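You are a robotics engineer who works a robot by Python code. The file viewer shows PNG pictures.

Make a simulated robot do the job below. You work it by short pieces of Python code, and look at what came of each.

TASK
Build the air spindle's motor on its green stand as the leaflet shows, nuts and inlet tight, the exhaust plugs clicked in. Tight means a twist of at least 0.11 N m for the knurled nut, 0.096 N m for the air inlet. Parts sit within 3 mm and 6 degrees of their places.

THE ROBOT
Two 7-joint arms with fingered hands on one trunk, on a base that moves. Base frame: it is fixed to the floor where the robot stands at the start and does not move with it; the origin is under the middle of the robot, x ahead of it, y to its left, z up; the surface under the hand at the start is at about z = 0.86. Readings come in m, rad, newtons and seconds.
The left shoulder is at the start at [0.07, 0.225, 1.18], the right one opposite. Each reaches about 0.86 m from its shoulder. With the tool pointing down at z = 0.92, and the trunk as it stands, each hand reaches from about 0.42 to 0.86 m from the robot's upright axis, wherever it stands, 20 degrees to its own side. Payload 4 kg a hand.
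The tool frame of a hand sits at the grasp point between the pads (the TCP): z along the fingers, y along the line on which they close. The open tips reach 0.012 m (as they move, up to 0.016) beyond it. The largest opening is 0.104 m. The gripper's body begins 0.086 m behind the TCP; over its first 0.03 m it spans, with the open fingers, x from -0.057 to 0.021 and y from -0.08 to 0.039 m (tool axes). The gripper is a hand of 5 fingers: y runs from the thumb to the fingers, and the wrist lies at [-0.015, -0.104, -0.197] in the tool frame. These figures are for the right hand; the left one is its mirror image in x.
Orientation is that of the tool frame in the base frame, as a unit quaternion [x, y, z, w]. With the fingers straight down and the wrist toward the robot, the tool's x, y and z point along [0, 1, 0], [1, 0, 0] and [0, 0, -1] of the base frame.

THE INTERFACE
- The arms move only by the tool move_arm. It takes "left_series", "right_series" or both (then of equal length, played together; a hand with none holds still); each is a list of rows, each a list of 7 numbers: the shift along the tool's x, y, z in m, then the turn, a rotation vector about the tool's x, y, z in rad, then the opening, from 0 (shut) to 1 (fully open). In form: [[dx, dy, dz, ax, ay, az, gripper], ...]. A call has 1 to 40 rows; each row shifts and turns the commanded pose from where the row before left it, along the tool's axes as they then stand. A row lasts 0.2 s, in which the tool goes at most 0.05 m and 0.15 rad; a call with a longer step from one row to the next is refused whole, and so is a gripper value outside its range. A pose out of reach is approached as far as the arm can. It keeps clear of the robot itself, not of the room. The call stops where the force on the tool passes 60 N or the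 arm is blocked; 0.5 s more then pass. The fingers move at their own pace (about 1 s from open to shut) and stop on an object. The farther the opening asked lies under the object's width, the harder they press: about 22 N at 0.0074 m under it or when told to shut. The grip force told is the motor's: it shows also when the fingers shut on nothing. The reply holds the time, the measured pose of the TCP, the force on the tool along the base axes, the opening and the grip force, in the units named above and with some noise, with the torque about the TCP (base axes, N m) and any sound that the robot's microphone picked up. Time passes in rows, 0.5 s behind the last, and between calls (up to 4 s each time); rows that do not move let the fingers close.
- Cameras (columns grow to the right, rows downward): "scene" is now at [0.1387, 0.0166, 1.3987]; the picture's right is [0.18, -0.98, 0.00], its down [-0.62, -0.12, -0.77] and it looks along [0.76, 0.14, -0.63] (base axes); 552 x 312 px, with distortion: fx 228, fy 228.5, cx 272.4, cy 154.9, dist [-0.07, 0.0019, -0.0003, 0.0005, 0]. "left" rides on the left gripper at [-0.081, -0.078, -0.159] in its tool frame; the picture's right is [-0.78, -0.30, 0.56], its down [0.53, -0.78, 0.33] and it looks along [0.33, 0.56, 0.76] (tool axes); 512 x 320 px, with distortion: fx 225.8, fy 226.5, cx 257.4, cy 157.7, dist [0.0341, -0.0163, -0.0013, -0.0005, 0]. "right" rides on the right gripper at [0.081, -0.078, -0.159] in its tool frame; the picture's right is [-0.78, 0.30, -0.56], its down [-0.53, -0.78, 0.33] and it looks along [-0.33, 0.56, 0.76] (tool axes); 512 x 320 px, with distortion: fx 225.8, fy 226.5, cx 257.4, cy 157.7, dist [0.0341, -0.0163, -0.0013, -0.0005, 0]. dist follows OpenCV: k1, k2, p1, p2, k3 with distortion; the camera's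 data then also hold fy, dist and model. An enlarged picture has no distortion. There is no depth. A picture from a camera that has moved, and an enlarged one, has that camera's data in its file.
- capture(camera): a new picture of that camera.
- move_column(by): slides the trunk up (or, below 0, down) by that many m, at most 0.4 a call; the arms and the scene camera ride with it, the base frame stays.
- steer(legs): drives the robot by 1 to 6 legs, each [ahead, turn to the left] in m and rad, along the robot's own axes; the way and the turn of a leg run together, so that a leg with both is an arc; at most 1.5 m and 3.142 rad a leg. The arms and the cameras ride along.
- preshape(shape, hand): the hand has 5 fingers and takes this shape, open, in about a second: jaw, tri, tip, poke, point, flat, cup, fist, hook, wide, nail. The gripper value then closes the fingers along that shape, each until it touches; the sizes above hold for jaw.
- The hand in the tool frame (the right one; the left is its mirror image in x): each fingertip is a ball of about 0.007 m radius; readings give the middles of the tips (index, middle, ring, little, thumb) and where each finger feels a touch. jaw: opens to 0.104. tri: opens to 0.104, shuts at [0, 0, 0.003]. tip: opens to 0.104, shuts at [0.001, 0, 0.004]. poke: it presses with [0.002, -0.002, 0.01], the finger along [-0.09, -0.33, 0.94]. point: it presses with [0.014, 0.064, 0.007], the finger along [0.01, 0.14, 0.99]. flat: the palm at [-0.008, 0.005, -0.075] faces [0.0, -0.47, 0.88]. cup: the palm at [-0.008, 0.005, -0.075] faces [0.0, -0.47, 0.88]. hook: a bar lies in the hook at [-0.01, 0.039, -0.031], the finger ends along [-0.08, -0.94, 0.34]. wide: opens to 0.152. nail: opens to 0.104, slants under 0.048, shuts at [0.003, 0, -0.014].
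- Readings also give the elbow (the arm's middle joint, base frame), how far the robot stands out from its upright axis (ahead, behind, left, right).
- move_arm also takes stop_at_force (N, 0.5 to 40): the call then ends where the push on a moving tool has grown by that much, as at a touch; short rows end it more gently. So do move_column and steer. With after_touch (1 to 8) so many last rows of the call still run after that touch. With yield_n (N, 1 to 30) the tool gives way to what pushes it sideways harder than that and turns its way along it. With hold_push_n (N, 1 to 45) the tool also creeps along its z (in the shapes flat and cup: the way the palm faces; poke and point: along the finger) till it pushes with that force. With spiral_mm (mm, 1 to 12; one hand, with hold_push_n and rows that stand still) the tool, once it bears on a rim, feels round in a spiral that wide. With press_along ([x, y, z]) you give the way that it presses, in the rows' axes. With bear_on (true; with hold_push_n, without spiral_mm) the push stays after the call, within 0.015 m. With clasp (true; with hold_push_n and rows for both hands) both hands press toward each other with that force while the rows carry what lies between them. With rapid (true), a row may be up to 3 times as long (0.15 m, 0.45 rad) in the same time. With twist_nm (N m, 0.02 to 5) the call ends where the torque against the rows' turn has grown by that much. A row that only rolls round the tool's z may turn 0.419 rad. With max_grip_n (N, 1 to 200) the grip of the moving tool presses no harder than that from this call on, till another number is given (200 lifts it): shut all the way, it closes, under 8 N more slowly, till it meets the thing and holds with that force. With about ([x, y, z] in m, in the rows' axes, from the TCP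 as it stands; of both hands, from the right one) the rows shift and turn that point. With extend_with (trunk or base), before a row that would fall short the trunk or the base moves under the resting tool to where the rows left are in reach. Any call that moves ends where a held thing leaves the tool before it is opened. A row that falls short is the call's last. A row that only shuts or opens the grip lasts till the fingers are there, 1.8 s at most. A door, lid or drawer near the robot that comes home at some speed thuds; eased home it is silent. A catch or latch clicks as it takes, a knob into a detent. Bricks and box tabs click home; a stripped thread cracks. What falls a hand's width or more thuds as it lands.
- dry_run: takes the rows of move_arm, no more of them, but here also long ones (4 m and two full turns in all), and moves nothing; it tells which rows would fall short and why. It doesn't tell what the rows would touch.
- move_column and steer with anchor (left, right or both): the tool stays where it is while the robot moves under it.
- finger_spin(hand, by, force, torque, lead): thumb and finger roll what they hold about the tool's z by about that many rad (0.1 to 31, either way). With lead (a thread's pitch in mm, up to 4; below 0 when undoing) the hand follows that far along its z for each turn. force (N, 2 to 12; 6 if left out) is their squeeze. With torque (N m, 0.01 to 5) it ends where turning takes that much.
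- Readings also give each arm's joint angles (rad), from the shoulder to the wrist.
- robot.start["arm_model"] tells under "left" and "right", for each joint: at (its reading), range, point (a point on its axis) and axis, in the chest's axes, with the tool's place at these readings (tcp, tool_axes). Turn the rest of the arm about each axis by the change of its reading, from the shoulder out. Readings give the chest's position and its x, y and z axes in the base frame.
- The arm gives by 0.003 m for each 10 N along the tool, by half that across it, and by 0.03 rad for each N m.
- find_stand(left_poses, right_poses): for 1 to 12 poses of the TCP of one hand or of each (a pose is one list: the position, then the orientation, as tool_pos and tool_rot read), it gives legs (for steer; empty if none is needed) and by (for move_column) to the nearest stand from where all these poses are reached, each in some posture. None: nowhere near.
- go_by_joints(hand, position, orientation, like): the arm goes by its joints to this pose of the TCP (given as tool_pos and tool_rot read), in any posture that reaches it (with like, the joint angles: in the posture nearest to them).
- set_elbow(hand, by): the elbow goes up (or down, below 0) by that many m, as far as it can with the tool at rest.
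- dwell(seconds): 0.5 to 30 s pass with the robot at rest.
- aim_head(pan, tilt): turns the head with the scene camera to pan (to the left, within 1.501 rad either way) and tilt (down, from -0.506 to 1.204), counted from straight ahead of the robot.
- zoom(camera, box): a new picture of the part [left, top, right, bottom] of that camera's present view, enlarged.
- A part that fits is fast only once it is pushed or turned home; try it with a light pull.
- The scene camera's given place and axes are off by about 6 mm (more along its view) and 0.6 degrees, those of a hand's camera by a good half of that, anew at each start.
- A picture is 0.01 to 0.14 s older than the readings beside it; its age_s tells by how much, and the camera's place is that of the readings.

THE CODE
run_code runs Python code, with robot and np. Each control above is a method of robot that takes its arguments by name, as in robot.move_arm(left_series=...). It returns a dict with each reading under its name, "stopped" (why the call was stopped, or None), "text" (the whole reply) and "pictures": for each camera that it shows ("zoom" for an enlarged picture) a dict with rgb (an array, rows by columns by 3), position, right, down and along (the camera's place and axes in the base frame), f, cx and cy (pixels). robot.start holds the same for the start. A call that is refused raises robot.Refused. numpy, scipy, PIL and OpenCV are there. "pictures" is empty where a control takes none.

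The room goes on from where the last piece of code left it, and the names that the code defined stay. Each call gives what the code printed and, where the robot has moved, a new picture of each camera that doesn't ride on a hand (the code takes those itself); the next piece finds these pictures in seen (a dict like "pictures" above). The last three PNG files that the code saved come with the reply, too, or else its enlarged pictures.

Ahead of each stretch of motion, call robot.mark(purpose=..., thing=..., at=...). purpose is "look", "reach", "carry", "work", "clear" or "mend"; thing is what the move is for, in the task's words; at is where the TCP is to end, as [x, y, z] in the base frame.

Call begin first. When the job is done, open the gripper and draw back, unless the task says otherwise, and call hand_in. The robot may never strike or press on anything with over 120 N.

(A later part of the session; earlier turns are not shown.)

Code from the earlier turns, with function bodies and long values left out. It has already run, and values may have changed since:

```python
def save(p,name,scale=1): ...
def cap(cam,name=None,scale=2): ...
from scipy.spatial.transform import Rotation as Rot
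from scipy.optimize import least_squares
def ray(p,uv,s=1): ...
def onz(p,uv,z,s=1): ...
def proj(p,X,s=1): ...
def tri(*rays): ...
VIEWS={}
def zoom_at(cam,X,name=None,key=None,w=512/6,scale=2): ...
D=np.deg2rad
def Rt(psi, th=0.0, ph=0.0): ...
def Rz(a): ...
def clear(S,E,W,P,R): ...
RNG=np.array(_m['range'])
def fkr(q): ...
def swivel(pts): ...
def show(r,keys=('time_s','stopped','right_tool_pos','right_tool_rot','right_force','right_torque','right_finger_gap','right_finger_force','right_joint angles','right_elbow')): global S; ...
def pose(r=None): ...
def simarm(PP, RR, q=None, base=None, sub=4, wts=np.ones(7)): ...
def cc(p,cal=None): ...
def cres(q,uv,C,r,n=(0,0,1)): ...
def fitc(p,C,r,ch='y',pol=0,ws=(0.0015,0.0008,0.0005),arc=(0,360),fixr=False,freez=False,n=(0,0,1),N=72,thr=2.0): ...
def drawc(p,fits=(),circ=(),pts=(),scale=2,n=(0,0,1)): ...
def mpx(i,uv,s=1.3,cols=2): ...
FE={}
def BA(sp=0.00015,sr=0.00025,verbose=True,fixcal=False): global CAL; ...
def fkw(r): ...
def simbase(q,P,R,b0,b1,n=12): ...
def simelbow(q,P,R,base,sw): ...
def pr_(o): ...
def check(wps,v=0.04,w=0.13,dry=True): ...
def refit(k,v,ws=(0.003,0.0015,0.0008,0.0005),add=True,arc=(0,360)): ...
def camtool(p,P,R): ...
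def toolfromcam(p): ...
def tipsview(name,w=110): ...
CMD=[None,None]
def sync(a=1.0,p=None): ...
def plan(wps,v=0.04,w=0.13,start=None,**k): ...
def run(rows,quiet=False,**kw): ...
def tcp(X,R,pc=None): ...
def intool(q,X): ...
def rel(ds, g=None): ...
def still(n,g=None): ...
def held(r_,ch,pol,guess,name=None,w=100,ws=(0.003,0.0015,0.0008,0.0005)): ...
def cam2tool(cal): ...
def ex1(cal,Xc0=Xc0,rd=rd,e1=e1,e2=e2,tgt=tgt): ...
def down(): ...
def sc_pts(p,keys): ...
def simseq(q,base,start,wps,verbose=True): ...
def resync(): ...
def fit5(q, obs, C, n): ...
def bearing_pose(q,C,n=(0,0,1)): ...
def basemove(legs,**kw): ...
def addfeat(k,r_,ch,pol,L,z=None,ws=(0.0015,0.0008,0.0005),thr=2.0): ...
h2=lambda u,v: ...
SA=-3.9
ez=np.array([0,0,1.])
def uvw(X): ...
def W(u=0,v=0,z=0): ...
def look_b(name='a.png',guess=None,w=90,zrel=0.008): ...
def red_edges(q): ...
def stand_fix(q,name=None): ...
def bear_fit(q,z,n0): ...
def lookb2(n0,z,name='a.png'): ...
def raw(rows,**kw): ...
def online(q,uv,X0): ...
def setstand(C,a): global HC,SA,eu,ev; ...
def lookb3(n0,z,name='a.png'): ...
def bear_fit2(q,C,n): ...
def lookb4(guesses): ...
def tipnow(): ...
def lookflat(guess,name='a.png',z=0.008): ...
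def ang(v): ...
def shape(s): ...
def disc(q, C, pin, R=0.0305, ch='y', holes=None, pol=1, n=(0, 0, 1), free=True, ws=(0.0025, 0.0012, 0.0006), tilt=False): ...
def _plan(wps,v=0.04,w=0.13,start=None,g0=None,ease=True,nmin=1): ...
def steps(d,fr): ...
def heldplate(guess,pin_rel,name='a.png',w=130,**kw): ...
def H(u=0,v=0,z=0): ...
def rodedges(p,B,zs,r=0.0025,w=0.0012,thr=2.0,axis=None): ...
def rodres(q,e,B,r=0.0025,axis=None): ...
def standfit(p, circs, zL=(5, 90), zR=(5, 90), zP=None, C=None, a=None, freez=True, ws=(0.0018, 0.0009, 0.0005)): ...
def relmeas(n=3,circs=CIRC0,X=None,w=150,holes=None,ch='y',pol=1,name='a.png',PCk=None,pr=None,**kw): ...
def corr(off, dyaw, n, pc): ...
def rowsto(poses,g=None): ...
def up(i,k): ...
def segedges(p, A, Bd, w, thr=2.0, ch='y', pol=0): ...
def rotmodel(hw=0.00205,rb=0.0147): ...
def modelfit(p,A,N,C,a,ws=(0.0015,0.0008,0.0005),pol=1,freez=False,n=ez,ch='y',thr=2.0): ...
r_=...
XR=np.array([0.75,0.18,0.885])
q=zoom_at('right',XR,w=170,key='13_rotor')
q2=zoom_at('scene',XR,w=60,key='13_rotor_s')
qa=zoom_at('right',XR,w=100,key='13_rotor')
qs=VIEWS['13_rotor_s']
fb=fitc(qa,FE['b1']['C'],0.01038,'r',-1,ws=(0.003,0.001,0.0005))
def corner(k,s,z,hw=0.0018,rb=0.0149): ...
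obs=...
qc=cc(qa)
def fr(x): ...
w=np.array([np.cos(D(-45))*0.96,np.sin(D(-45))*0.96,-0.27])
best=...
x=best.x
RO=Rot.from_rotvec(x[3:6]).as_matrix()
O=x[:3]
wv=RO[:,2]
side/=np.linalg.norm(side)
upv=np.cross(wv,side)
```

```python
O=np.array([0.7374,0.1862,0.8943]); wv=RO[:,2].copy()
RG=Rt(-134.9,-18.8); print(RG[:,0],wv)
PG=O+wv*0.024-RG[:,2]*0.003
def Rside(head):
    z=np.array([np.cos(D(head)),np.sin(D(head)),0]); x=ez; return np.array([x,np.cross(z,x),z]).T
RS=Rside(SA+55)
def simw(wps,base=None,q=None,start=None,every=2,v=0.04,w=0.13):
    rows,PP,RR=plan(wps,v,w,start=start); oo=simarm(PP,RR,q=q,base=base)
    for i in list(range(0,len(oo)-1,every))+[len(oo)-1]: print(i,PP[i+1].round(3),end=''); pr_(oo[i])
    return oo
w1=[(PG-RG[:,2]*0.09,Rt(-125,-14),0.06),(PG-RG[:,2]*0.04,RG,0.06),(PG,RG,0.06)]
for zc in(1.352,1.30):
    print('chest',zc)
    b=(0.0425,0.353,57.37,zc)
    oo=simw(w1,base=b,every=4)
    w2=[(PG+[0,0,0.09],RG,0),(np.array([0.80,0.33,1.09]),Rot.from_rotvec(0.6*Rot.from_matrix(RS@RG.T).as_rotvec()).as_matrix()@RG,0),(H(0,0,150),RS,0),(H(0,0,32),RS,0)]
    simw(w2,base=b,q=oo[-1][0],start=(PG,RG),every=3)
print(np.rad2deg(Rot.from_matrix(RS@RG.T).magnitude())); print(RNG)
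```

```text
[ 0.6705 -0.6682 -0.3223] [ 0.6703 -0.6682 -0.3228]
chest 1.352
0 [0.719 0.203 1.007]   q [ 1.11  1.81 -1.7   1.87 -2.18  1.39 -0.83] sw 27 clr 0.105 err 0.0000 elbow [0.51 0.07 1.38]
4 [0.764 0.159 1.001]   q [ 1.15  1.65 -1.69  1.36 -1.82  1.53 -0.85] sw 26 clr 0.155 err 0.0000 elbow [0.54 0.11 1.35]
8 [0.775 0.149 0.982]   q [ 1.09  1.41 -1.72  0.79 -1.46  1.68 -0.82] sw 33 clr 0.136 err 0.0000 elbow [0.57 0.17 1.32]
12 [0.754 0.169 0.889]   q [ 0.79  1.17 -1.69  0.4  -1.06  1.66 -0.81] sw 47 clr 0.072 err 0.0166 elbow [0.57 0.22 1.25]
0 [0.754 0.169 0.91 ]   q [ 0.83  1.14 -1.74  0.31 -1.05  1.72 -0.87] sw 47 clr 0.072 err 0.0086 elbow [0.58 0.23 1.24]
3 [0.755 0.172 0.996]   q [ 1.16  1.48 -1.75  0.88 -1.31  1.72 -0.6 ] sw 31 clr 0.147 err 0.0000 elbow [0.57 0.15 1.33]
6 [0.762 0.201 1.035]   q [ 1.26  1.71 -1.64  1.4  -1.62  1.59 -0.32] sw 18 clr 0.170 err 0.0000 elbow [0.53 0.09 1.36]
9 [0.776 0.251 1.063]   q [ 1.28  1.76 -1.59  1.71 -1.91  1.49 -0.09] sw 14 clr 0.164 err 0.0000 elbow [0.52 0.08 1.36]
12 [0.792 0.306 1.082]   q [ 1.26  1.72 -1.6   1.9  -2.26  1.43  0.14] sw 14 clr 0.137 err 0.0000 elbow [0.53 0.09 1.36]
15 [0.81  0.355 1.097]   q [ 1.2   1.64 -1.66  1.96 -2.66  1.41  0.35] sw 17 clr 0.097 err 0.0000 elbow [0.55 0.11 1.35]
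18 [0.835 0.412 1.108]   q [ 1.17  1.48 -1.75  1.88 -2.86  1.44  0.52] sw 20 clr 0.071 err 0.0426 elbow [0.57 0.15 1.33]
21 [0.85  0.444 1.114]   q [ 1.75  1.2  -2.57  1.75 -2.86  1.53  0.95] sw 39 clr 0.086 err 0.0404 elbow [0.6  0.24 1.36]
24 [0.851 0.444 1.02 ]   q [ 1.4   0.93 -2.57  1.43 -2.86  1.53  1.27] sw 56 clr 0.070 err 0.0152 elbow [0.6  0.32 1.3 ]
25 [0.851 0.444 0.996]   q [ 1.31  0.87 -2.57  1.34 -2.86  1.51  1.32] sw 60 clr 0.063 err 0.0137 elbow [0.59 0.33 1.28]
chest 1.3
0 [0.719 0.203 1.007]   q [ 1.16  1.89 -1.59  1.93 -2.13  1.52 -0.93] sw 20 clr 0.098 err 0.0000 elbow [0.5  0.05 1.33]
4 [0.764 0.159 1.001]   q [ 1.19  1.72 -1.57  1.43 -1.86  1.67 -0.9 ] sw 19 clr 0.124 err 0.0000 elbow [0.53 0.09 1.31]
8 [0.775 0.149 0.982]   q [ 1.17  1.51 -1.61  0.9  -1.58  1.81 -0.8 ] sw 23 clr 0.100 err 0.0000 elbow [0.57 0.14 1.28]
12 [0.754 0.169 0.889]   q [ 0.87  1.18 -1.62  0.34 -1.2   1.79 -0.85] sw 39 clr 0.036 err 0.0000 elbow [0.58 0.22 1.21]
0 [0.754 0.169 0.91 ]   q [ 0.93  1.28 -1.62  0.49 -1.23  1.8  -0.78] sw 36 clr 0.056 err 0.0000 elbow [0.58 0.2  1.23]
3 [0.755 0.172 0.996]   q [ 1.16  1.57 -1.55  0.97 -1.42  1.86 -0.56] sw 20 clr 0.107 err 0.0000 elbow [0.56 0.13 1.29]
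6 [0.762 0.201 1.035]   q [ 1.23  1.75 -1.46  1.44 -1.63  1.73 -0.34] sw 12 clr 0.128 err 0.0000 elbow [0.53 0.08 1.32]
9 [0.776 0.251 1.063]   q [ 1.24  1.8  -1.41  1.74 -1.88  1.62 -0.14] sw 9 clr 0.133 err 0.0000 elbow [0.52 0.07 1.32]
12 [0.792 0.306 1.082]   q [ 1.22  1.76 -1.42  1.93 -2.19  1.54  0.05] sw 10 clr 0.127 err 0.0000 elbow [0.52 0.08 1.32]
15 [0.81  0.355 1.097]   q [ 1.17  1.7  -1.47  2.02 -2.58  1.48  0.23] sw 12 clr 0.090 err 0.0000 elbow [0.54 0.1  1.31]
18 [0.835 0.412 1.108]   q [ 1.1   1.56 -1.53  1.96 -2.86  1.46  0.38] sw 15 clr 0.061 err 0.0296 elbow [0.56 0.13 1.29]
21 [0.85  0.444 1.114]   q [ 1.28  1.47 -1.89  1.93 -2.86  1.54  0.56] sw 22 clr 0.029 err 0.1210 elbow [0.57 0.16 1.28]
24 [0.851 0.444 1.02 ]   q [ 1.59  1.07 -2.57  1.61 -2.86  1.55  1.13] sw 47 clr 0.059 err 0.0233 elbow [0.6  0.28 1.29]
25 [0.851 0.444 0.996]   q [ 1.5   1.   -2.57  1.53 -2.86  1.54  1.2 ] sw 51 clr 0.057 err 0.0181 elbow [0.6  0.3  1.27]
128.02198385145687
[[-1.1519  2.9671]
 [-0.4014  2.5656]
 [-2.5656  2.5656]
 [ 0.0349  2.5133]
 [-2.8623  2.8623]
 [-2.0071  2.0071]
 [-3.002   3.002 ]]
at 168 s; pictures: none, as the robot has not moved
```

```python
def slerpR(Ra,Rb,t): return Rot.from_rotvec(t*Rot.from_matrix(Rb@Ra.T).as_rotvec()).as_matrix()@Ra
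for th in(18.8,30):
    RG=Rt(45.1,th); PG=O+wv*0.024-RG[:,2]*0.003
    tilt=108.8-th
    RS=Rt(SA+55+90,-tilt); print('th',th,'axis at stand',RS@RG.T@wv,'z',RS[:,2],'turn',np.rad2deg(Rot.from_matrix(RS@RG.T).magnitude()))
    w1=[(PG-RG[:,2]*0.09+[0,0,0.02],Rt(30,th*0.6),0.06),(PG-RG[:,2]*0.04,RG,0.06),(PG,RG,0.06)]
    oo=simw(w1,every=4)
    w2=[(PG+[0,0,0.09],RG,0),(np.array([0.80,0.33,1.09]),slerpR(RG,RS,0.6),0),(H(0,0,150),RS,0),(H(0,0,32),RS,0)]
    simw(w2,q=oo[-1][0],start=(PG,RG),every=3)
```

```text
th 18.8 axis at stand [0.0005 0.0002 1.    ] z [ 0.794   0.6079 -0.    ] turn 128.02198385145687
0 [0.717 0.205 1.008]   q [ 1.1   1.85 -1.71  1.92 -2.26  1.32 -0.88] sw 28 clr 0.093 err 0.0000 elbow [0.51 0.06 1.38]
4 [0.756 0.167 1.006]   q [ 1.05  2.01 -1.79  1.81 -2.36  0.71 -1.33] sw 37 clr 0.108 err 0.0000 elbow [0.47 0.03 1.41]
8 [0.772 0.152 1.002]   q [ 0.61  1.99 -1.7   1.58 -2.11 -0.04 -1.8 ] sw 60 clr 0.129 err 0.0000 elbow [0.49 0.07 1.44]
12 [0.773 0.151 0.981]   q [ 0.31  1.81 -1.65  1.2  -2.41 -0.7  -1.72] sw 76 clr 0.146 err 0.0000 elbow [0.53 0.1  1.41]
15 [0.754 0.169 0.889]   q [ 0.27  1.49 -1.72  0.85 -2.39 -0.93 -1.77] sw 82 clr 0.094 err 0.0000 elbow [0.55 0.12 1.31]
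0 [0.754 0.169 0.91 ]   q [ 0.29  1.56 -1.71  0.93 -2.42 -0.91 -1.77] sw 80 clr 0.107 err 0.0000 elbow [0.55 0.12 1.33]
3 [0.755 0.172 0.996]   q [ 0.36  1.83 -1.66  1.22 -2.48 -0.83 -1.85] sw 74 clr 0.131 err 0.0000 elbow [0.53 0.1  1.41]
6 [0.762 0.201 1.035]   q [ 0.54  1.97 -1.7   1.46 -2.37 -0.69 -2.3 ] sw 64 clr 0.099 err 0.0000 elbow [0.5  0.07 1.44]
9 [0.776 0.251 1.063]   q [ 0.78  2.01 -1.73  1.61 -2.29 -0.56 -2.74] sw 52 clr 0.080 err 0.0000 elbow [0.48 0.05 1.44]
12 [0.792 0.306 1.082]   q [ 1.24  2.   -1.92  1.67 -2.41 -0.44 -3.  ] sw 33 clr 0.083 err 0.0019 elbow [0.46 0.03 1.39]
15 [0.81  0.355 1.097]   q [ 1.86  2.04 -2.25  1.63 -2.86 -0.4  -3.  ] sw 12 clr 0.078 err 0.0018 elbow [0.45 0.02 1.3 ]
18 [0.835 0.412 1.108]   q [ 2.31  2.   -2.56  1.48 -2.86 -0.53 -3.  ] sw 1 clr 0.056 err 0.0114 elbow [0.48 0.06 1.25]
21 [0.85  0.444 1.114]   q [ 2.65  2.   -2.57  1.18 -2.86 -1.   -3.  ] sw -14 clr 0.047 err 0.1618 elbow [0.5  0.09 1.23]
24 [0.851 0.444 1.02 ]   q [ 2.97  2.2  -2.57  0.53 -2.86 -1.7  -3.  ] sw -29 clr -0.023 err 0.2919 elbow [0.49 0.13 1.17]
25 [0.851 0.444 0.996]   q [ 2.97  2.17 -2.57  0.26 -2.86 -1.85 -3.  ] sw -25 clr -0.015 err 0.3456 elbow [0.5  0.13 1.18]
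th 30 axis at stand [0.0005 0.0002 1.    ] z [ 0.7789  0.5964 -0.1942] turn 128.02198385145687
0 [0.718 0.204 1.007]   q [ 1.1   1.85 -1.71  1.92 -2.25  1.31 -0.88] sw 28 clr 0.094 err 0.0000 elbow [0.5  0.06 1.38]
4 [0.763 0.16  1.005]   q [ 1.06  2.01 -1.8   1.76 -2.3   0.66 -1.36] sw 38 clr 0.114 err 0.0000 elbow [0.47 0.03 1.41]
8 [0.783 0.141 0.999]   q [ 0.26  1.94 -1.55  1.48 -1.96 -0.26 -1.72] sw 73 clr 0.140 err 0.0000 elbow [0.52 0.1  1.45]
12 [0.786 0.138 0.985]   q [ 0.11  1.75 -1.57  1.05 -2.31 -0.86 -1.62] sw 83 clr 0.151 err 0.0000 elbow [0.54 0.11 1.39]
16 [0.755 0.169 0.889]   q [ 0.11  1.24 -1.57  0.34 -2.48 -1.3  -1.47] sw 83 clr 0.044 err 0.0000 elbow [0.53 0.14 1.23]
0 [0.755 0.169 0.91 ]   q [ 0.11  1.37 -1.56  0.53 -2.48 -1.24 -1.52] sw 82 clr 0.076 err 0.0000 elbow [0.54 0.13 1.27]
3 [0.755 0.171 0.995]   q [ 0.14  1.7  -1.56  0.96 -2.45 -1.13 -1.68] sw 80 clr 0.149 err 0.0000 elbow [0.55 0.11 1.37]
6 [0.763 0.201 1.035]   q [ 0.24  1.87 -1.55  1.25 -2.37 -0.98 -2.09] sw 74 clr 0.130 err 0.0000 elbow [0.53 0.1  1.43]
9 [0.776 0.251 1.063]   q [ 0.37  1.95 -1.51  1.44 -2.32 -0.82 -2.48] sw 64 clr 0.110 err 0.0000 elbow [0.51 0.09 1.45]
12 [0.792 0.306 1.082]   q [ 0.52  1.94 -1.48  1.54 -2.28 -0.7  -2.86] sw 54 clr 0.103 err 0.0000 elbow [0.51 0.08 1.44]
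15 [0.81  0.355 1.097]   q [ 1.01  1.87 -1.71  1.56 -2.49 -0.58 -3.  ] sw 36 clr 0.119 err 0.0035 elbow [0.5  0.06 1.39]
18 [0.835 0.412 1.108]   q [ 1.9   1.83 -2.31  1.47 -2.86 -0.54 -3.  ] sw 16 clr 0.115 err 0.0042 elbow [0.51 0.06 1.32]
21 [0.85  0.444 1.114]   q [ 2.39  1.82 -2.57  1.3  -2.86 -0.76 -3.  ] sw 3 clr 0.105 err 0.0924 elbow [0.52 0.09 1.29]
24 [0.851 0.444 1.02 ]   q [ 2.73  2.02 -2.57  0.98 -2.86 -1.21 -3.  ] sw -17 clr 0.037 err 0.2750 elbow [0.5  0.1  1.22]
25 [0.851 0.444 0.996]   q [ 2.91  2.14 -2.57  0.71 -2.86 -1.51 -3.  ] sw -27 clr 0.000 err 0.3130 elbow [0.5  0.12 1.19]
at 168 s; pictures: none, as the robot has not moved
```

```python
def ikall(base,P,R,sw,q0):
    B=Rz(D(base[2])); t=np.array([base[0],base[1],base[3]]); Pt=B.T@(P-t); Rq=B.T@R
    def f(q):
        p,r,pts,ax=fkr(q); return np.r_[Pt-p,Rot.from_matrix(Rq@r.T).as_rotvec()*0.3,0.1*((swivel(pts)-D(sw)+np.pi)%(2*np.pi)-np.pi)]
    s=least_squares(f,q0); q=s.x; p,r,pts,ax=fkr(q); Wp=pts@B.T+t
    return q,np.linalg.norm(s.fun),clear(Wp[1],Wp[3],Wp[5],P,R),Wp[3]
for hd,zc in[(57.4,1.352),(57.4,1.44),(85,1.352),(85,1.44)]:
    for ap in(55,40):
        for sw in(-30,-10,10,40):
            q,e,c,E=ikall((0.0425,0.353,hd,zc),H(0,0,40),Rside(SA+ap),sw,np.array([1.2,1.3,-1.7,1.7,-3.0,1.4,0.6]))
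            print(hd,zc,ap,sw,q.round(2),'e %.4f clr %.3f'%(e,c),E.round(2))
```

```text
57.4 1.352 55 -30 [-0.07  0.69 -0.1   1.35 -4.22  0.96  0.37] e 0.0000 clr -0.050 [0.45 0.18 1.1 ]
57.4 1.352 55 -10 [ 0.01  0.89 -0.44  1.35 -4.02  1.15  0.52] e 0.0000 clr -0.046 [0.49 0.17 1.14]
57.4 1.352 55 10 [ 0.25  1.06 -0.91  1.35 -3.81  1.3   0.69] e 0.0000 clr -0.009 [0.54 0.19 1.19]
57.4 1.352 55 40 [ 0.92  1.11 -1.94  1.35 -3.46  1.46  0.98] e 0.0000 clr 0.029 [0.58 0.24 1.25]
57.4 1.352 40 -30 [ 0.12  0.69 -0.32  1.27 -4.06  1.31  0.32] e 0.0000 clr -0.042 [0.47 0.22 1.1 ]
57.4 1.352 40 -10 [ 0.26  0.87 -0.7   1.27 -3.81  1.46  0.48] e 0.0000 clr -0.045 [0.51 0.22 1.14]
57.4 1.352 40 10 [ 0.53  0.98 -1.21  1.27 -3.54  1.57  0.66] e 0.0000 clr -0.002 [0.55 0.24 1.18]
57.4 1.352 40 40 [ 1.06  0.96 -2.08  1.27 -3.12  1.63  0.97] e 0.0000 clr 0.042 [0.58 0.3  1.24]
57.4 1.44 55 -30 [ 0.09  0.59 -0.25  0.94 -4.47  0.94  0.72] e 0.0000 clr -0.048 [0.44 0.23 1.17]
57.4 1.44 55 -10 [ 0.17  0.73 -0.61  0.94 -4.2   1.09  0.79] e 0.0000 clr -0.044 [0.48 0.23 1.19]
57.4 1.44 55 10 [ 0.33  0.83 -1.03  0.94 -3.93  1.22  0.89] e 0.0000 clr -0.017 [0.51 0.24 1.22]
57.4 1.44 55 40 [ 0.67  0.87 -1.76  0.94 -3.53  1.35  1.1 ] e 0.0000 clr 0.015 [0.55 0.28 1.26]
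57.4 1.44 40 -30 [ 0.26  0.56 -0.45  0.83 -4.2   1.22  0.62] e 0.0000 clr -0.028 [0.46 0.28 1.17]
57.4 1.44 40 -10 [ 0.36  0.67 -0.83  0.83 -3.91  1.33  0.71] e 0.0000 clr -0.028 [0.49 0.28 1.19]
57.4 1.44 40 10 [ 0.51  0.74 -1.25  0.83 -3.61  1.42  0.83] e 0.0000 clr -0.003 [0.52 0.29 1.22]
57.4 1.44 40 40 [ 0.79  0.73 -1.91  0.83 -3.16  1.47  1.04] e 0.0000 clr 0.038 [0.54 0.33 1.25]
85 1.352 55 -30 [ 2.55  2.77 -2.37  1.43 -4.38  0.71  0.46] e 0.0000 clr -0.049 [0.39 0.24 1.09]
85 1.352 55 -10 [ 2.4   2.59 -2.57  1.43 -4.21  0.93  0.59] e 0.0000 clr -0.050 [0.44 0.21 1.14]
85 1.352 55 10 [ 2.27  2.4  -2.76  1.43 -4.03  1.12  0.74] e 0.0000 clr -0.042 [0.49 0.21 1.19]
85 1.352 55 40 [-0.99  1.07  0.07  1.43 -3.73  1.36  1.01] e 0.0000 clr 0.013 [0.55 0.26 1.25]
85 1.352 40 -30 [-0.52  0.47  0.63  1.42 -4.17  1.1   0.33] e 0.0000 clr -0.041 [0.42 0.26 1.09]
85 1.352 40 -10 [ 2.49  2.48 -2.72  1.42 -3.97  1.29  0.48] e 0.0000 clr -0.044 [0.47 0.24 1.14]
85 1.352 40 10 [ 2.39  2.27 -2.92  1.42 -3.75  1.44  0.66] e 0.0000 clr -0.027 [0.52 0.25 1.19]
85 1.352 40 40 [-0.76  1.2  -0.18  1.42 -3.37  1.59  0.98] e 0.0000 clr 0.041 [0.57 0.31 1.25]
85 1.44 55 -30 [-0.43  0.41  0.66  1.04 -4.74  0.75  0.86] e 0.0000 clr -0.028 [0.4  0.28 1.16]
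85 1.44 55 -10 [-0.52  0.55  0.4   1.04 -4.45  0.93  0.89] e 0.0000 clr -0.040 [0.44 0.27 1.19]
85 1.44 55 10 [-0.57  0.71  0.12  1.04 -4.2   1.09  0.97] e 0.0000 clr -0.033 [0.48 0.27 1.22]
85 1.44 55 40 [-0.53  0.96 -0.37  1.04 -3.81  1.29  1.15] e 0.0000 clr 0.014 [0.53 0.3  1.26]
85 1.44 40 -30 [-0.35  0.48  0.49  1.02 -4.37  1.06  0.63] e 0.0000 clr -0.000 [0.42 0.31 1.16]
85 1.44 40 -10 [-0.42  0.63  0.22  1.02 -4.11  1.22  0.72] e 0.0000 clr -0.014 [0.46 0.3  1.19]
85 1.44 40 10 [-0.43  0.8  -0.08  1.02 -3.84  1.35  0.84] e 0.0000 clr 0.001 [0.5  0.3  1.22]
85 1.44 40 40 [-0.29  1.03 -0.65  1.02 -3.42  1.47  1.08] e 0.0000 clr 0.050 [0.54 0.34 1.26]
at 168 s; pictures: none, as the robot has not moved
```

```python
for th in(18.8,32):
  for psiS in(SA+35,SA+180-35):
    RG=Rt(45.1,th); PG=O+wv*0.024-RG[:,2]*0.003
    tilt=108.8-th
    RS=Rt(psiS,-tilt); print('th',th,'psi',psiS)
    for sw in(0,20,40,60):
      for q0 in([1.1,1.3,-1.5,1.0,-1.0,1.6,-2.5],[1.1,1.3,-1.5,1.0,1.0,1.0,-0.5]):
        q,e,c,E=ikall((0.0425,0.353,57.4,1.352),H(0,0,40),RS,sw,np.array(q0))
        print('  ',sw,q.round(2),'e %.4f clr %.3f'%(e,c),E.round(2))
th=25; RG=Rt(45.1,th); PG=O+wv*0.024-RG[:,2]*0.003; RS=Rt(SA+35,th-108.8)
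w1=[(PG-RG[:,2]*0.09+[0,0,0.0],Rt(30,th*0.6),0.06),(PG-RG[:,2]*0.04,RG,0.06),(PG,RG,0.06)]
oo=simw(w1,every=2)
w2=[(PG+[0,0,0.07],RG,0),(np.array([0.79,0.30,1.07]),slerpR(RG,RS,0.5),0),(H(0,0,150),RS,0),(H(0,0,32),RS,0)]
oo=simw(w2,q=oo[-1][0],start=(PG,RG),every=2)
```

```text
th 18.8 psi 17.44
   0 [ 0.9   0.61 -1.33  0.63 -3.31  1.63 -2.61] e 0.0000 clr 0.036 [0.54 0.39 1.18]
   0 [ 0.91  0.3   0.17  0.13  1.47  1.33 -2.62] e 0.0164 clr 0.095 [0.49 0.46 1.17]
   20 [ 1.03  0.61 -1.74  0.63 -2.97  1.63 -2.5 ] e 0.0000 clr 0.061 [0.54 0.4  1.2 ]
   20 [ 1.03  0.61 -1.74  0.63  3.31  1.63 -2.5 ] e 0.0000 clr 0.061 [0.54 0.4  1.2 ]
   40 [ 1.14  0.57 -2.14  0.63 -2.64  1.59 -2.39] e 0.0000 clr 0.087 [0.55 0.42 1.22]
   40 [ 1.14  0.57 -2.14  0.63  3.65  1.59 -2.39] e 0.0000 clr 0.087 [0.55 0.42 1.22]
   60 [ 1.23  0.5  -2.52  0.63 -2.31  1.52 -2.3 ] e 0.0000 clr 0.111 [0.54 0.44 1.24]
   60 [ 1.23  0.5  -2.52  0.63  3.98  1.52 -2.3 ] e 0.0000 clr 0.111 [0.54 0.44 1.24]
th 18.8 psi 127.44
   0 [ 0.14  1.   -3.52 -0.66  3.25  1.09 -0.64] e 0.0000 clr -0.007 [0.51 0.14 1.18]
   0 [-0.08  1.04 -0.19  0.91  0.12  0.96 -0.66] e 0.0000 clr -0.007 [0.51 0.14 1.18]
   20 [ 0.26  1.09 -3.96 -0.66  3.63  1.13 -0.76] e 0.0000 clr 0.030 [0.53 0.15 1.21]
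   20 [ 0.05  1.17 -0.62  0.91  0.53  1.01 -0.84] e 0.0000 clr 0.030 [0.53 0.15 1.21]
   40 [ 0.39  1.26 -1.26  0.91  0.9   1.12 -0.97] e 0.0000 clr 0.060 [0.56 0.17 1.24]
   40 [ 0.39  1.26 -1.26  0.91  0.9   1.12 -0.97] e 0.0000 clr 0.060 [0.56 0.17 1.24]
   60 [ 0.87  1.25 -2.03  0.91  1.25  1.25 -1.05] e 0.0000 clr 0.081 [0.58 0.2  1.27]
   60 [ 0.87  1.25 -2.03  0.91  1.25  1.25 -1.05] e 0.0000 clr 0.081 [0.58 0.2  1.27]
th 32 psi 17.44
   0 [ 0.92  0.75 -1.32  0.88 -3.14  1.64 -2.53] e 0.0000 clr 0.035 [0.56 0.35 1.2 ]
   0 [ 0.92  0.75 -1.32  0.88 -0.   -1.64  0.61] e 0.0000 clr 0.035 [0.56 0.35 1.2 ]
   20 [ 1.12  0.75 -1.77  0.88 -2.82  1.61 -2.38] e 0.0000 clr 0.075 [0.57 0.37 1.24]
   20 [ 1.12  0.75 -1.77  0.88  0.32 -1.61  0.76] e 0.0000 clr 0.075 [0.57 0.37 1.24]
   40 [ 1.3   0.7  -2.21  0.88 -2.51  1.54 -2.24] e 0.0000 clr 0.111 [0.57 0.39 1.27]
   40 [ 0.97  0.31  0.22  0.13  1.59  1.26 -2.61] e 0.0370 clr 0.103 [0.5  0.46 1.19]
   60 [ 1.42  0.59 -2.6   0.88 -2.2   1.43 -2.13] e 0.0000 clr 0.141 [0.56 0.43 1.29]
   60 [ 1.42  0.59 -2.6   0.88  4.08  1.43 -2.13] e 0.0000 clr 0.141 [0.56 0.43 1.29]
th 32 psi 127.44
   0 [ 0.08  1.09 -3.45 -0.8   3.05  0.92 -0.32] e 0.0000 clr 0.017 [0.51 0.13 1.2 ]
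   0 [-0.18  1.11 -0.07  1.05 -0.1   0.79 -0.31] e 0.0000 clr 0.017 [0.51 0.13 1.2 ]
   20 [ 0.24  1.2  -3.92 -0.8   3.47  0.94 -0.5 ] e 0.0000 clr 0.058 [0.54 0.13 1.24]
   20 [-0.06  1.27 -0.5   1.05  0.37  0.82 -0.55] e 0.0000 clr 0.058 [0.54 0.13 1.24]
   40 [ 0.59  1.26  1.71 -0.8  -2.41  1.01 -0.64] e 0.0000 clr 0.091 [0.56 0.15 1.28]
   40 [ 0.5   1.38 -1.34  1.05  0.79  0.92 -0.75] e 0.0000 clr 0.091 [0.56 0.15 1.28]
   60 [ 0.99  1.23 -5.27 -0.8   4.24  1.12 -0.74] e 0.0000 clr 0.111 [0.58 0.19 1.31]
   60 [ 1.26  1.32 -2.39  1.05  1.16  1.06 -0.87] e 0.0000 clr 0.111 [0.58 0.19 1.31]
0 [0.717 0.205 1.007]   q [ 1.1   1.85 -1.71  1.92 -2.25  1.31 -0.88] sw 28 clr 0.094 err 0.0000 elbow [0.51 0.06 1.38]
2 [0.742 0.181 1.006]   q [ 1.08  1.94 -1.75  1.86 -2.33  1.01 -1.1 ] sw 33 clr 0.103 err 0.0000 elbow [0.48 0.04 1.4 ]
4 [0.759 0.164 1.003]   q [ 1.05  2.   -1.8   1.78 -2.34  0.7  -1.32] sw 38 clr 0.109 err 0.0000 elbow [0.47 0.04 1.41]
6 [0.771 0.153 0.998]   q [ 0.98  2.01 -1.83  1.67 -2.26  0.36 -1.57] sw 44 clr 0.115 err 0.0000 elbow [0.47 0.04 1.42]
8 [0.778 0.146 0.99 ]   q [ 0.58  1.95 -1.71  1.53 -2.07 -0.08 -1.76] sw 62 clr 0.127 err 0.0000 elbow [0.5  0.07 1.44]
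10 [0.781 0.143 0.981]   q [ 0.38  1.87 -1.67  1.35 -2.24 -0.42 -1.68] sw 73 clr 0.136 err 0.0000 elbow [0.52 0.09 1.42]
12 [0.781 0.142 0.97 ]   q [ 0.34  1.76 -1.71  1.14 -2.36 -0.71 -1.68] sw 77 clr 0.139 err 0.0000 elbow [0.54 0.1  1.39]
14 [0.77  0.154 0.936]   q [ 0.3   1.53 -1.76  0.77 -2.43 -1.07 -1.61] sw 83 clr 0.115 err 0.0000 elbow [0.55 0.12 1.32]
16 [0.754 0.169 0.889]   q [ 0.25  1.38 -1.77  0.63 -2.38 -1.12 -1.64] sw 86 clr 0.079 err 0.0000 elbow [0.55 0.13 1.27]
0 [0.754 0.169 0.91 ]   q [ 0.29  1.46 -1.76  0.74 -2.41 -1.09 -1.65] sw 84 clr 0.097 err 0.0000 elbow [0.55 0.12 1.3 ]
2 [0.755 0.17  0.97 ]   q [ 0.36  1.71 -1.68  1.05 -2.56 -0.93 -1.63] sw 75 clr 0.141 err 0.0000 elbow [0.54 0.1  1.38]
4 [0.759 0.189 1.006]   q [ 0.32  1.92 -1.48  1.41 -2.72 -0.51 -1.59] sw 66 clr 0.138 err 0.0000 elbow [0.52 0.1  1.44]
6 [0.768 0.224 1.033]   q [ 0.08  2.05 -1.19  1.65 -2.82 -0.14 -1.46] sw 65 clr 0.129 err 0.0000 elbow [0.52 0.13 1.49]
8 [0.78  0.266 1.055]   q [-0.3   2.21 -0.85  1.79 -2.73  0.17 -1.38] sw 73 clr 0.123 err 0.0000 elbow [0.54 0.2  1.52]
10 [0.791 0.303 1.071]   q [-0.62  2.42 -0.63  1.84 -2.54  0.38 -1.34] sw 85 clr 0.141 err 0.0000 elbow [0.54 0.3  1.54]
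12 [0.807 0.344 1.086]   q [-0.84  2.57 -0.47  1.78 -2.18  0.56 -1.53] sw 91 clr 0.163 err 0.0191 elbow [0.54 0.37 1.52]
14 [0.826 0.389 1.1  ]   q [-0.97  2.57 -0.19  1.61 -1.97  0.93 -1.84] sw 81 clr 0.208 err 0.0074 elbow [0.55 0.39 1.49]
16 [0.843 0.427 1.11 ]   q [-1.15  2.57  0.04  1.37 -1.95  1.23 -2.02] sw 75 clr 0.232 err 0.0083 elbow [0.56 0.41 1.45]
18 [0.85  0.444 1.114]   q [-1.15  2.57  0.16  1.2  -2.02  1.45 -2.13] sw 68 clr 0.238 err 0.0832 elbow [0.56 0.42 1.45]
20 [0.851 0.444 1.068]   q [-1.15  2.57  0.17  1.15 -2.02  1.45 -2.06] sw 68 clr 0.238 err 0.1409 elbow [0.56 0.42 1.45]
22 [0.851 0.444 0.996]   q [-1.15  2.57  0.16  1.09 -1.99  1.4  -1.95] sw 68 clr 0.238 err 0.2175 elbow [0.56 0.42 1.45]
at 168 s; pictures: none, as the robot has not moved
```

```python
P,R=pose()
qs2=zoom_at('scene',P+R@np.array([-0.01,0.0,-0.04]),w=50,key='hand_tri_s')
qr=zoom_at('right',P+R@np.array([0,0.0,-0.03]),w=200,key='hand_tri_r')
# scene offset from two known tray features
def scenefix(p,pairs):
    def f(x):
        Q=Rot.from_rotvec(x).as_matrix(); q=dict(p); q['right'],q['down'],q['along']=[Q@np.array(p[k]) for k in('right','down','along')]
        return np.concatenate([proj(q,X,2)-np.array(uv) for X,uv in pairs])
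    s=least_squares(f,np.zeros(3)); return s.x,s.fun
sx,fun=scenefix(qs,[(FE['b1']['C'],(823,338)),(FE['pur_b']['C'],(111,136)),(FE['pur_a']['C'],(327,139)),(np.array([0.7104,0.2105,0.8975]),(461,442))]); print(np.rad2deg(sx),fun.round(1))
def sc(p,x=None):
    Q=Rot.from_rotvec(sx if x is None else x).as_matrix(); q=dict(p); q['right'],q['down'],q['along']=[Q@np.array(p[k]) for k in('right','down','along')]; q['corr']=True; return q
tips=[P+R@np.array(t) for t in S['right_fingertips']]
save({'rgb':drawc(sc(qs2),pts=tips)},'a.png')
Pq,Rq=toolfromcam(qr); save({'rgb':drawc(qr,pts=[Pq+Rq@np.array(t) for t in S['right_fingertips']])},'b.png')
print(R.T@(np.array(qs2['position'])-P))
```

```text
[-0.2984 -0.2255  0.6571] [-1.7 -0.5 -1.6 -3.  -1.4 -2.1  4.7  5.5]
[-0.3603 -0.4557 -0.5588]
at 168 s; pictures: a.png, b.png
```

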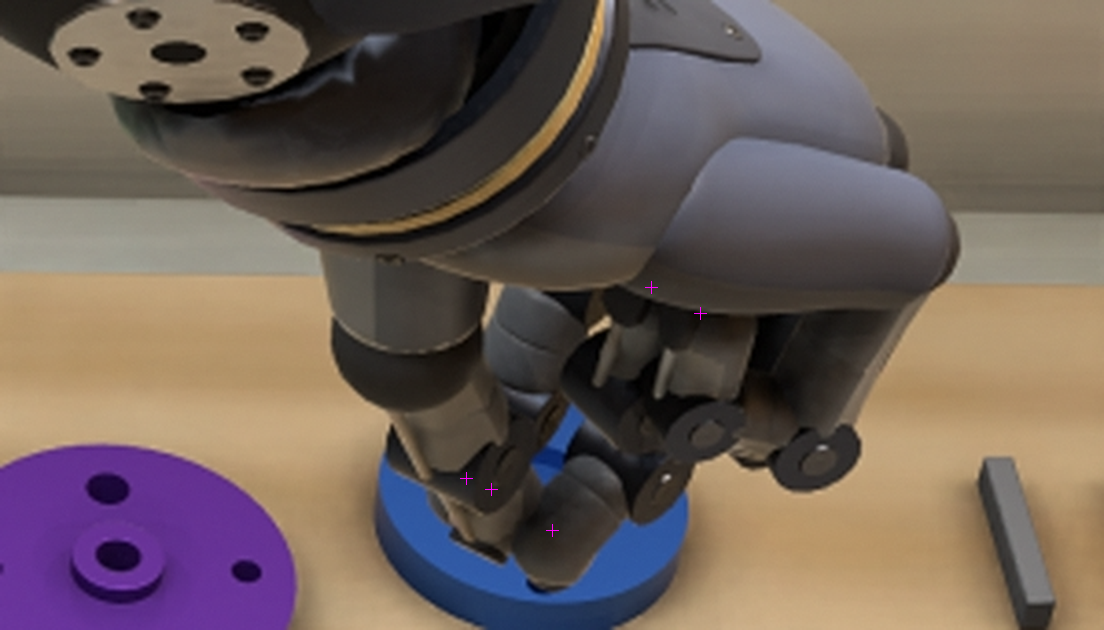

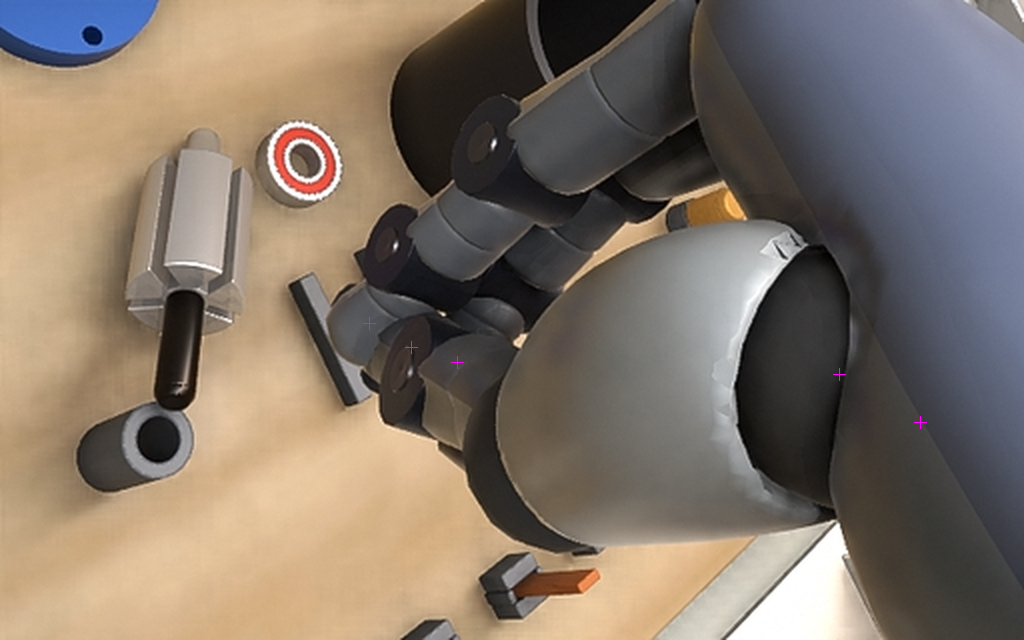

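```python
def onplane(p,uv,x,PR_):
    o,d=ray(p,uv,2); P_,R_=PR_; o=R_.T@(o-P_); d=R_.T@d; return ((o+d*(x-o[0])/d[0])*1e3).round(1)
for nm,uv,xs in[('little PIP',(816,459),(-.044,-.048)),('little DIP',(707,434),(-.044,-.048)),('ring DIP',(640,425),(-.033,-.035)),('ring PIP',(755,445),(-.033,-.035)),('middle DIP',(663,482),(-.017,-.019)),('thumb IP',(500,462),(-.008,-.01))]:
    print(nm,[onplane(sc(qs2),uv,x,(P,R)) for x in xs])
for nm,uv,xs in[('index PIP',(482,143),(.016,.019)),('index DIP',(385,246),(.015,.017)),('thumb IP',(405,368),(.008,.012))]:
    print(nm,[onplane(cc(qr),uv,x,(Pq,Rq)) for x in xs])
```

```text
little PIP [array([-44. ,  18.2, -33. ]), array([-48. ,  12.2, -39.6])]
little DIP [array([-44. , -10. , -54.3]), array([-48. , -15.6, -60.7])]
ring DIP [array([-33. , -11.1, -48.1]), array([-35. , -13.8, -51.2])]
ring PIP [array([-33. ,  18.1, -27.2]), array([-35. ,  15.2, -30.5])]
middle DIP [array([-17. ,  19.5,  -5.6]), array([-19. ,  16.7,  -8.8])]
thumb IP [array([ -8. ,  -9.8, -19.7]), array([-10. , -12.4, -22.8])]
index PIP [array([ 16. ,  20.2, -31.1]), array([ 19. ,  15.7, -37. ])]
index DIP [array([15. ,  9.4, -8.5]), array([ 17. ,   6.7, -13.1])]
thumb IP [array([  8. , -10.3, -15.3]), array([ 12. , -14.1, -23.2])]
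at 168 s; pictures: none, as the robot has not moved
```

```python
BASE=lambda: (S['chest position'][0],S['chest position'][1],np.rad2deg(S['robot x, y, heading'][2]),S['chest position'][2])
def fkw(q,base=None):
    base=base or BASE(); B=Rz(D(base[2])); t=np.array([base[0],base[1],base[3]]); p,r,pts,ax=fkr(np.array(q)); return B@p+t,B@r,pts@B.T+t
CUP=np.array([0.7104,0.2105,0.8975])
for th in(22,26,30):
    RG=Rt(45.1,th); PG=O+wv*0.025-RG[:,2]*0.0035
    rim=np.array([[0.742+0.035*np.cos(a),0.049+0.035*np.sin(a),0.946] for a in np.linspace(0,6.28,8,endpoint=False)])
    print('th',th,'sleeve rim in tool',((rim-PG)@RG*1e3).round(0).tolist())
    for sw in(50,70,90):
        q,e,c,E=ikall(BASE(),PG,RG,sw,np.array([0.3,1.4,-1.7,0.7,-2.4,-1.1,-1.6])); print('  pick',sw,q.round(2),'e %.4f clr %.3f'%(e,c),E.round(2))
    for psi in(0,-20,-40):
        RC=Rt(psi,th-108.8); PCu=CUP+[0,0,0.043]
        for sw in(30,60):
            q,e,c,E=ikall(BASE(),PCu,RC,sw,np.array([1.1,0.9,-2.0,1.0,-2.4,1.6,-2.0])); print('  cup',psi,sw,q.round(2),'e %.4f clr %.3f'%(e,c),E.round(2),'cam',(PCu+RC@[0.081,-0.078,-0.159]).round(3))
```

```text
th 22 sleeve rim in tool [[-71.0, -69.0, -90.0], [-49.0, -59.0, -81.0], [-26.0, -69.0, -71.0], [-16.0, -94.0, -67.0], [-25.0, -119.0, -71.0], [-48.0, -129.0, -81.0], [-71.0, -119.0, -90.0], [-81.0, -94.0, -94.0]]
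  pick 50 [-0.66  1.31 -0.27  0.74 -3.08 -0.95 -1.46] e 0.0000 clr 0.062 [0.51 0.09 1.27]
  pick 70 [-0.33  1.42 -0.93  0.74 -2.67 -0.98 -1.61] e 0.0000 clr 0.079 [0.54 0.11 1.29]
  pick 90 [ 0.51  1.42 -2.08  0.74 -2.28 -1.06 -1.73] e 0.0000 clr 0.090 [0.55 0.14 1.29]
  cup 0 30 [ 0.62  1.09 -1.56  1.35 -2.8   1.99 -2.04] e 0.0000 clr 0.004 [0.56 0.22 1.21] cam [0.632 0.374 0.869]
  cup 0 60 [ 1.17  0.95 -2.45  1.35 -2.3   1.8  -1.75] e 0.0000 clr 0.031 [0.59 0.3  1.26] cam [0.632 0.374 0.869]
  cup -20 30 [ 0.75  0.97 -1.63  1.   -2.5   1.99 -2.08] e 0.0000 clr 0.020 [0.56 0.27 1.2 ] cam [0.693 0.391 0.869]
  cup -20 60 [ 1.11  0.87 -2.38  1.   -1.99  1.79 -1.91] e 0.0000 clr 0.051 [0.58 0.32 1.24] cam [0.693 0.391 0.869]
  cup -40 30 [ 0.78  0.73 -1.6   0.37 -2.34  1.93 -2.28] e 0.0000 clr -0.007 [0.54 0.33 1.17] cam [0.756 0.386 0.869]
  cup -40 60 [ 0.9   0.7  -2.2   0.37 -1.81  1.85 -2.23] e 0.0000 clr 0.011 [0.54 0.35 1.18] cam [0.756 0.386 0.869]
th 26 sleeve rim in tool [[-65.0, -69.0, -95.0], [-43.0, -59.0, -84.0], [-20.0, -69.0, -73.0], [-11.0, -94.0, -68.0], [-20.0, -119.0, -73.0], [-42.0, -129.0, -84.0], [-65.0, -119.0, -95.0], [-74.0, -94.0, -99.0]]
  pick 50 [-0.42  1.28 -0.51  0.58 -3.08 -1.09 -1.42] e 0.0000 clr 0.052 [0.52 0.1  1.25]
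  pick 70 [-0.14  1.35 -1.11  0.58 -2.69 -1.11 -1.53] e 0.0000 clr 0.066 [0.53 0.12 1.26]
  pick 90 [ 0.3   1.35 -1.88  0.58 -2.32 -1.17 -1.62] e 0.0000 clr 0.075 [0.55 0.14 1.27]
  cup 0 30 [ 0.64  1.12 -1.57  1.4  -2.77  1.96 -2.  ] e 0.0000 clr 0.008 [0.56 0.22 1.22] cam [0.632 0.378 0.88 ]
  cup 0 60 [ 1.23  0.97 -2.5   1.4  -2.29  1.76 -1.7 ] e 0.0000 clr 0.034 [0.59 0.3  1.27] cam [0.632 0.378 0.88 ]
  cup -20 30 [ 0.77  1.01 -1.64  1.08 -2.47  1.97 -2.02] e 0.0000 clr 0.028 [0.57 0.26 1.21] cam [0.695 0.395 0.88 ]
  cup -20 60 [ 1.18  0.9  -2.43  1.08 -1.97  1.75 -1.85] e 0.0000 clr 0.059 [0.58 0.32 1.25] cam [0.695 0.395 0.88 ]
  cup -40 30 [ 0.8   0.83 -1.62  0.55 -2.28  1.96 -2.17] e 0.0000 clr 0.010 [0.55 0.31 1.19] cam [0.759 0.389 0.88 ]
  cup -40 60 [ 0.99  0.78 -2.25  0.55 -1.76  1.83 -2.1 ] e 0.0000 clr 0.035 [0.56 0.34 1.21] cam [0.759 0.389 0.88 ]
th 30 sleeve rim in tool [[-58.0, -69.0, -99.0], [-36.0, -59.0, -87.0], [-15.0, -69.0, -74.0], [-6.0, -94.0, -69.0], [-15.0, -119.0, -74.0], [-36.0, -129.0, -86.0], [-58.0, -119.0, -99.0], [-67.0, -94.0, -104.0]]
  pick 50 [-0.12  1.2  -0.79  0.31 -3.07 -1.28 -1.38] e 0.0000 clr 0.032 [0.52 0.13 1.22]
  pick 70 [ 0.01  1.23 -1.26  0.31 -2.71 -1.29 -1.43] e 0.0000 clr 0.038 [0.53 0.13 1.22]
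  pick 90 [ 0.17  1.23 -1.75  0.31 -2.36 -1.33 -1.48] e 0.0000 clr 0.041 [0.53 0.14 1.22]
  cup 0 30 [ 0.65  1.16 -1.56  1.46 -2.75  1.92 -1.95] e 0.0000 clr 0.011 [0.57 0.21 1.23] cam [0.632 0.382 0.892]
  cup 0 60 [ 1.29  1.   -2.54  1.46 -2.29  1.72 -1.65] e 0.0000 clr 0.036 [0.59 0.29 1.28] cam [0.632 0.382 0.892]
  cup -20 30 [ 0.8   1.06 -1.65  1.14 -2.44  1.95 -1.96] e 0.0000 clr 0.036 [0.57 0.25 1.23] cam [0.696 0.399 0.892]
  cup -20 60 [ 1.24  0.93 -2.47  1.14 -1.95  1.71 -1.79] e 0.0000 clr 0.066 [0.59 0.31 1.27] cam [0.696 0.399 0.892]
  cup -40 30 [ 0.83  0.9  -1.63  0.68 -2.23  1.95 -2.08] e 0.0000 clr 0.028 [0.56 0.29 1.2 ] cam [0.761 0.392 0.892]
  cup -40 60 [ 1.07  0.84 -2.31  0.68 -1.72  1.79 -2.  ] e 0.0000 clr 0.056 [0.57 0.33 1.23] cam [0.761 0.392 0.892]
at 168 s; pictures: none, as the robot has not moved
```

```python
THP=16.0; RG=Rt(45.1,THP); PG=O+wv*0.025-RG[:,2]*0.0035
RS=Rt(SA+30,THP-108.8)
def jpath(qs,base=None,n=4,g=None):
    out=[]
    for a,b in zip(qs[:-1],qs[1:]):
        for t in np.linspace(0,1,n+1)[1:]:
            P,R,_=fkw(np.array(a)+(np.array(b)-np.array(a))*t,base); out.append((P,R,g))
    return out
q0=np.array(S['right_joint angles']); print(fkw(q0)[0],CMD[0])
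Ppre=PG-RG[:,2]*0.06
for sw in(40,55,70):
    qp,e,c,E=ikall(BASE(),Ppre,RG,sw,np.array([0.6,1.6,-1.8,1.0,-2.4,-0.7,-1.8])); print('pre',sw,qp.round(2),e,c,E.round(2))
qp=ikall(BASE(),Ppre,RG,60,qp)[0]
w1=jpath([q0,qp],n=4,g=0.055)
oo=simw(w1+[(PG,RG,0.055)],every=1)
for hd in(57.4,70,80,90):
    for z in(30,150):
      for sw in(30,50):
        q,e,c,E=ikall((0.0425,0.353,hd,1.352),H(0,0,z),RS,sw,np.array([1.0,0.7,-1.8,0.9,-2.6,1.6,-2.4])); print(hd,z,sw,q.round(2),'e %.4f clr %.3f'%(e,c),E.round(2))
```

```text
[0.7103 0.2118 1.0087] [0.7098 0.2123 1.0075]
pre 40 [ 1.77  1.87 -2.54  1.   -3.34 -0.81 -1.32] 1.3844645585568139e-08 0.09656430883222081 [0.49 0.05 1.32]
pre 55 [ 1.48  1.77 -2.49  1.   -2.99 -0.8  -1.5 ] 1.9650418866389663e-08 0.11347057832255067 [0.51 0.07 1.34]
pre 70 [ 0.89  1.68 -2.14  1.   -2.65 -0.84 -1.67] 1.4577963429468896e-13 0.12626789515308434 [0.53 0.09 1.36]
0 [0.725 0.214 1.   ]   q [ 1.1   1.82 -1.72  1.89 -2.26  1.3  -0.85] sw 28 clr 0.094 err 0.0000 elbow [0.51 0.07 1.38]
1 [0.752 0.217 0.986]   q [ 1.09  1.8  -1.76  1.81 -2.31  1.12 -0.91] sw 31 clr 0.099 err 0.0000 elbow [0.51 0.07 1.38]
2 [0.774 0.219 0.975]   q [ 1.08  1.8  -1.79  1.73 -2.36  0.93 -0.96] sw 34 clr 0.102 err 0.0000 elbow [0.52 0.07 1.37]
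3 [0.791 0.22  0.967]   q [ 1.07  1.79 -1.83  1.67 -2.41  0.76 -1.01] sw 37 clr 0.104 err 0.0000 elbow [0.52 0.07 1.37]
4 [0.806 0.219 0.961]   q [ 1.06  1.78 -1.86  1.6  -2.45  0.6  -1.06] sw 40 clr 0.107 err 0.0000 elbow [0.52 0.08 1.37]
5 [0.818 0.218 0.956]   q [ 1.05  1.77 -1.89  1.53 -2.5   0.44 -1.1 ] sw 42 clr 0.110 err 0.0000 elbow [0.52 0.08 1.37]
6 [0.824 0.216 0.953]   q [ 1.06  1.77 -1.94  1.47 -2.6   0.29 -1.09] sw 45 clr 0.110 err 0.0000 elbow [0.52 0.08 1.37]
7 [0.824 0.213 0.95 ]   q [ 1.09  1.77 -2.    1.42 -2.7   0.15 -1.09] sw 47 clr 0.110 err 0.0000 elbow [0.52 0.08 1.37]
8 [0.822 0.209 0.947]   q [ 1.19  1.77 -2.11  1.36 -2.8   0.02 -1.11] sw 48 clr 0.109 err 0.0000 elbow [0.52 0.07 1.36]
9 [0.82  0.204 0.945]   q [ 1.31  1.78 -2.23  1.3  -2.85 -0.11 -1.18] sw 48 clr 0.108 err 0.0000 elbow [0.51 0.07 1.35]
10 [0.816 0.197 0.944]   q [ 1.39  1.78 -2.31  1.23 -2.86 -0.25 -1.27] sw 48 clr 0.108 err 0.0000 elbow [0.51 0.07 1.35]
11 [0.808 0.187 0.945]   q [ 1.37  1.77 -2.34  1.16 -2.86 -0.41 -1.34] sw 51 clr 0.112 err 0.0003 elbow [0.52 0.07 1.35]
12 [0.794 0.174 0.946]   q [ 1.36  1.76 -2.37  1.1  -2.86 -0.56 -1.42] sw 54 clr 0.114 err 0.0004 elbow [0.52 0.07 1.35]
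13 [0.778 0.162 0.947]   q [ 1.34  1.76 -2.39  1.05 -2.86 -0.7  -1.5 ] sw 58 clr 0.115 err 0.0005 elbow [0.52 0.07 1.35]
14 [0.766 0.157 0.947]   q [ 1.32  1.74 -2.42  1.   -2.86 -0.81 -1.57] sw 60 clr 0.118 err 0.0006 elbow [0.52 0.08 1.35]
15 [0.758 0.163 0.915]   q [ 1.28  1.62 -2.57  0.98 -2.52 -0.84 -1.76] sw 72 clr 0.112 err 0.0219 elbow [0.54 0.11 1.34]
16 [0.755 0.169 0.89 ]   q [ 1.02  1.49 -2.57  0.92 -2.23 -0.9  -1.88] sw 88 clr 0.101 err 0.0011 elbow [0.56 0.13 1.32]
57.4 30 30 [ 0.98  0.36 -1.8   0.13 -2.88  1.46 -2.56] e 0.0053 clr 0.094 [0.49 0.46 1.17]
57.4 30 50 [ 1.    0.35 -2.14  0.13 -2.54  1.45 -2.54] e 0.0053 clr 0.095 [0.49 0.46 1.17]
57.4 150 30 [ 1.36  0.74 -2.06  0.92 -2.74  1.82 -2.57] e 0.0000 clr 0.124 [0.58 0.39 1.29]
57.4 150 50 [ 1.51  0.64 -2.47  0.92 -2.4   1.73 -2.43] e 0.0000 clr 0.156 [0.57 0.42 1.32]
70 30 30 [ 0.9   0.84 -1.72  0.66 -2.83  1.68 -2.43] e 0.0000 clr 0.090 [0.56 0.43 1.2 ]
70 30 50 [ 1.05  0.8  -2.16  0.66 -2.49  1.62 -2.33] e 0.0000 clr 0.116 [0.56 0.46 1.22]
70 150 30 [ 1.31  1.12 -1.99  1.15 -2.77  1.88 -2.51] e 0.0000 clr 0.140 [0.6  0.39 1.3 ]
70 150 50 [ 1.6   1.   -2.54  1.15 -2.44  1.78 -2.33] e 0.0000 clr 0.177 [0.6  0.43 1.34]
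80 30 30 [ 0.62  1.08 -1.38  0.83 -2.88  1.71 -2.39] e 0.0000 clr 0.100 [0.57 0.43 1.21]
80 30 50 [ 0.9   1.07 -1.96  0.83 -2.55  1.65 -2.26] e 0.0000 clr 0.133 [0.58 0.46 1.24]
80 150 30 [ 1.    1.39 -1.68  1.26 -2.82  1.88 -2.48] e 0.0000 clr 0.148 [0.6  0.39 1.31]
80 150 50 [ 4.86  1.87 -5.8   1.26 -2.49  1.78 -2.29] e 0.0000 clr 0.191 [0.6  0.43 1.35]
90 30 30 [ 0.03  1.19 -0.75  0.89 -2.94  1.69 -2.38] e 0.0000 clr 0.108 [0.57 0.44 1.22]
90 30 50 [ 0.41  1.26 -1.43  0.89 -2.61  1.63 -2.23] e 0.0000 clr 0.147 [0.58 0.47 1.24]
90 150 30 [ 2.17  1.72 -2.84  1.31 -2.87  1.84 -2.48] e 0.0000 clr 0.154 [0.59 0.4  1.31]
90 150 50 [-0.39  1.63 -0.56  1.31 -2.56  1.75 -2.28] e 0.0000 clr 0.201 [0.6  0.44 1.35]
at 168 s; pictures: none, as the robot has not moved
```

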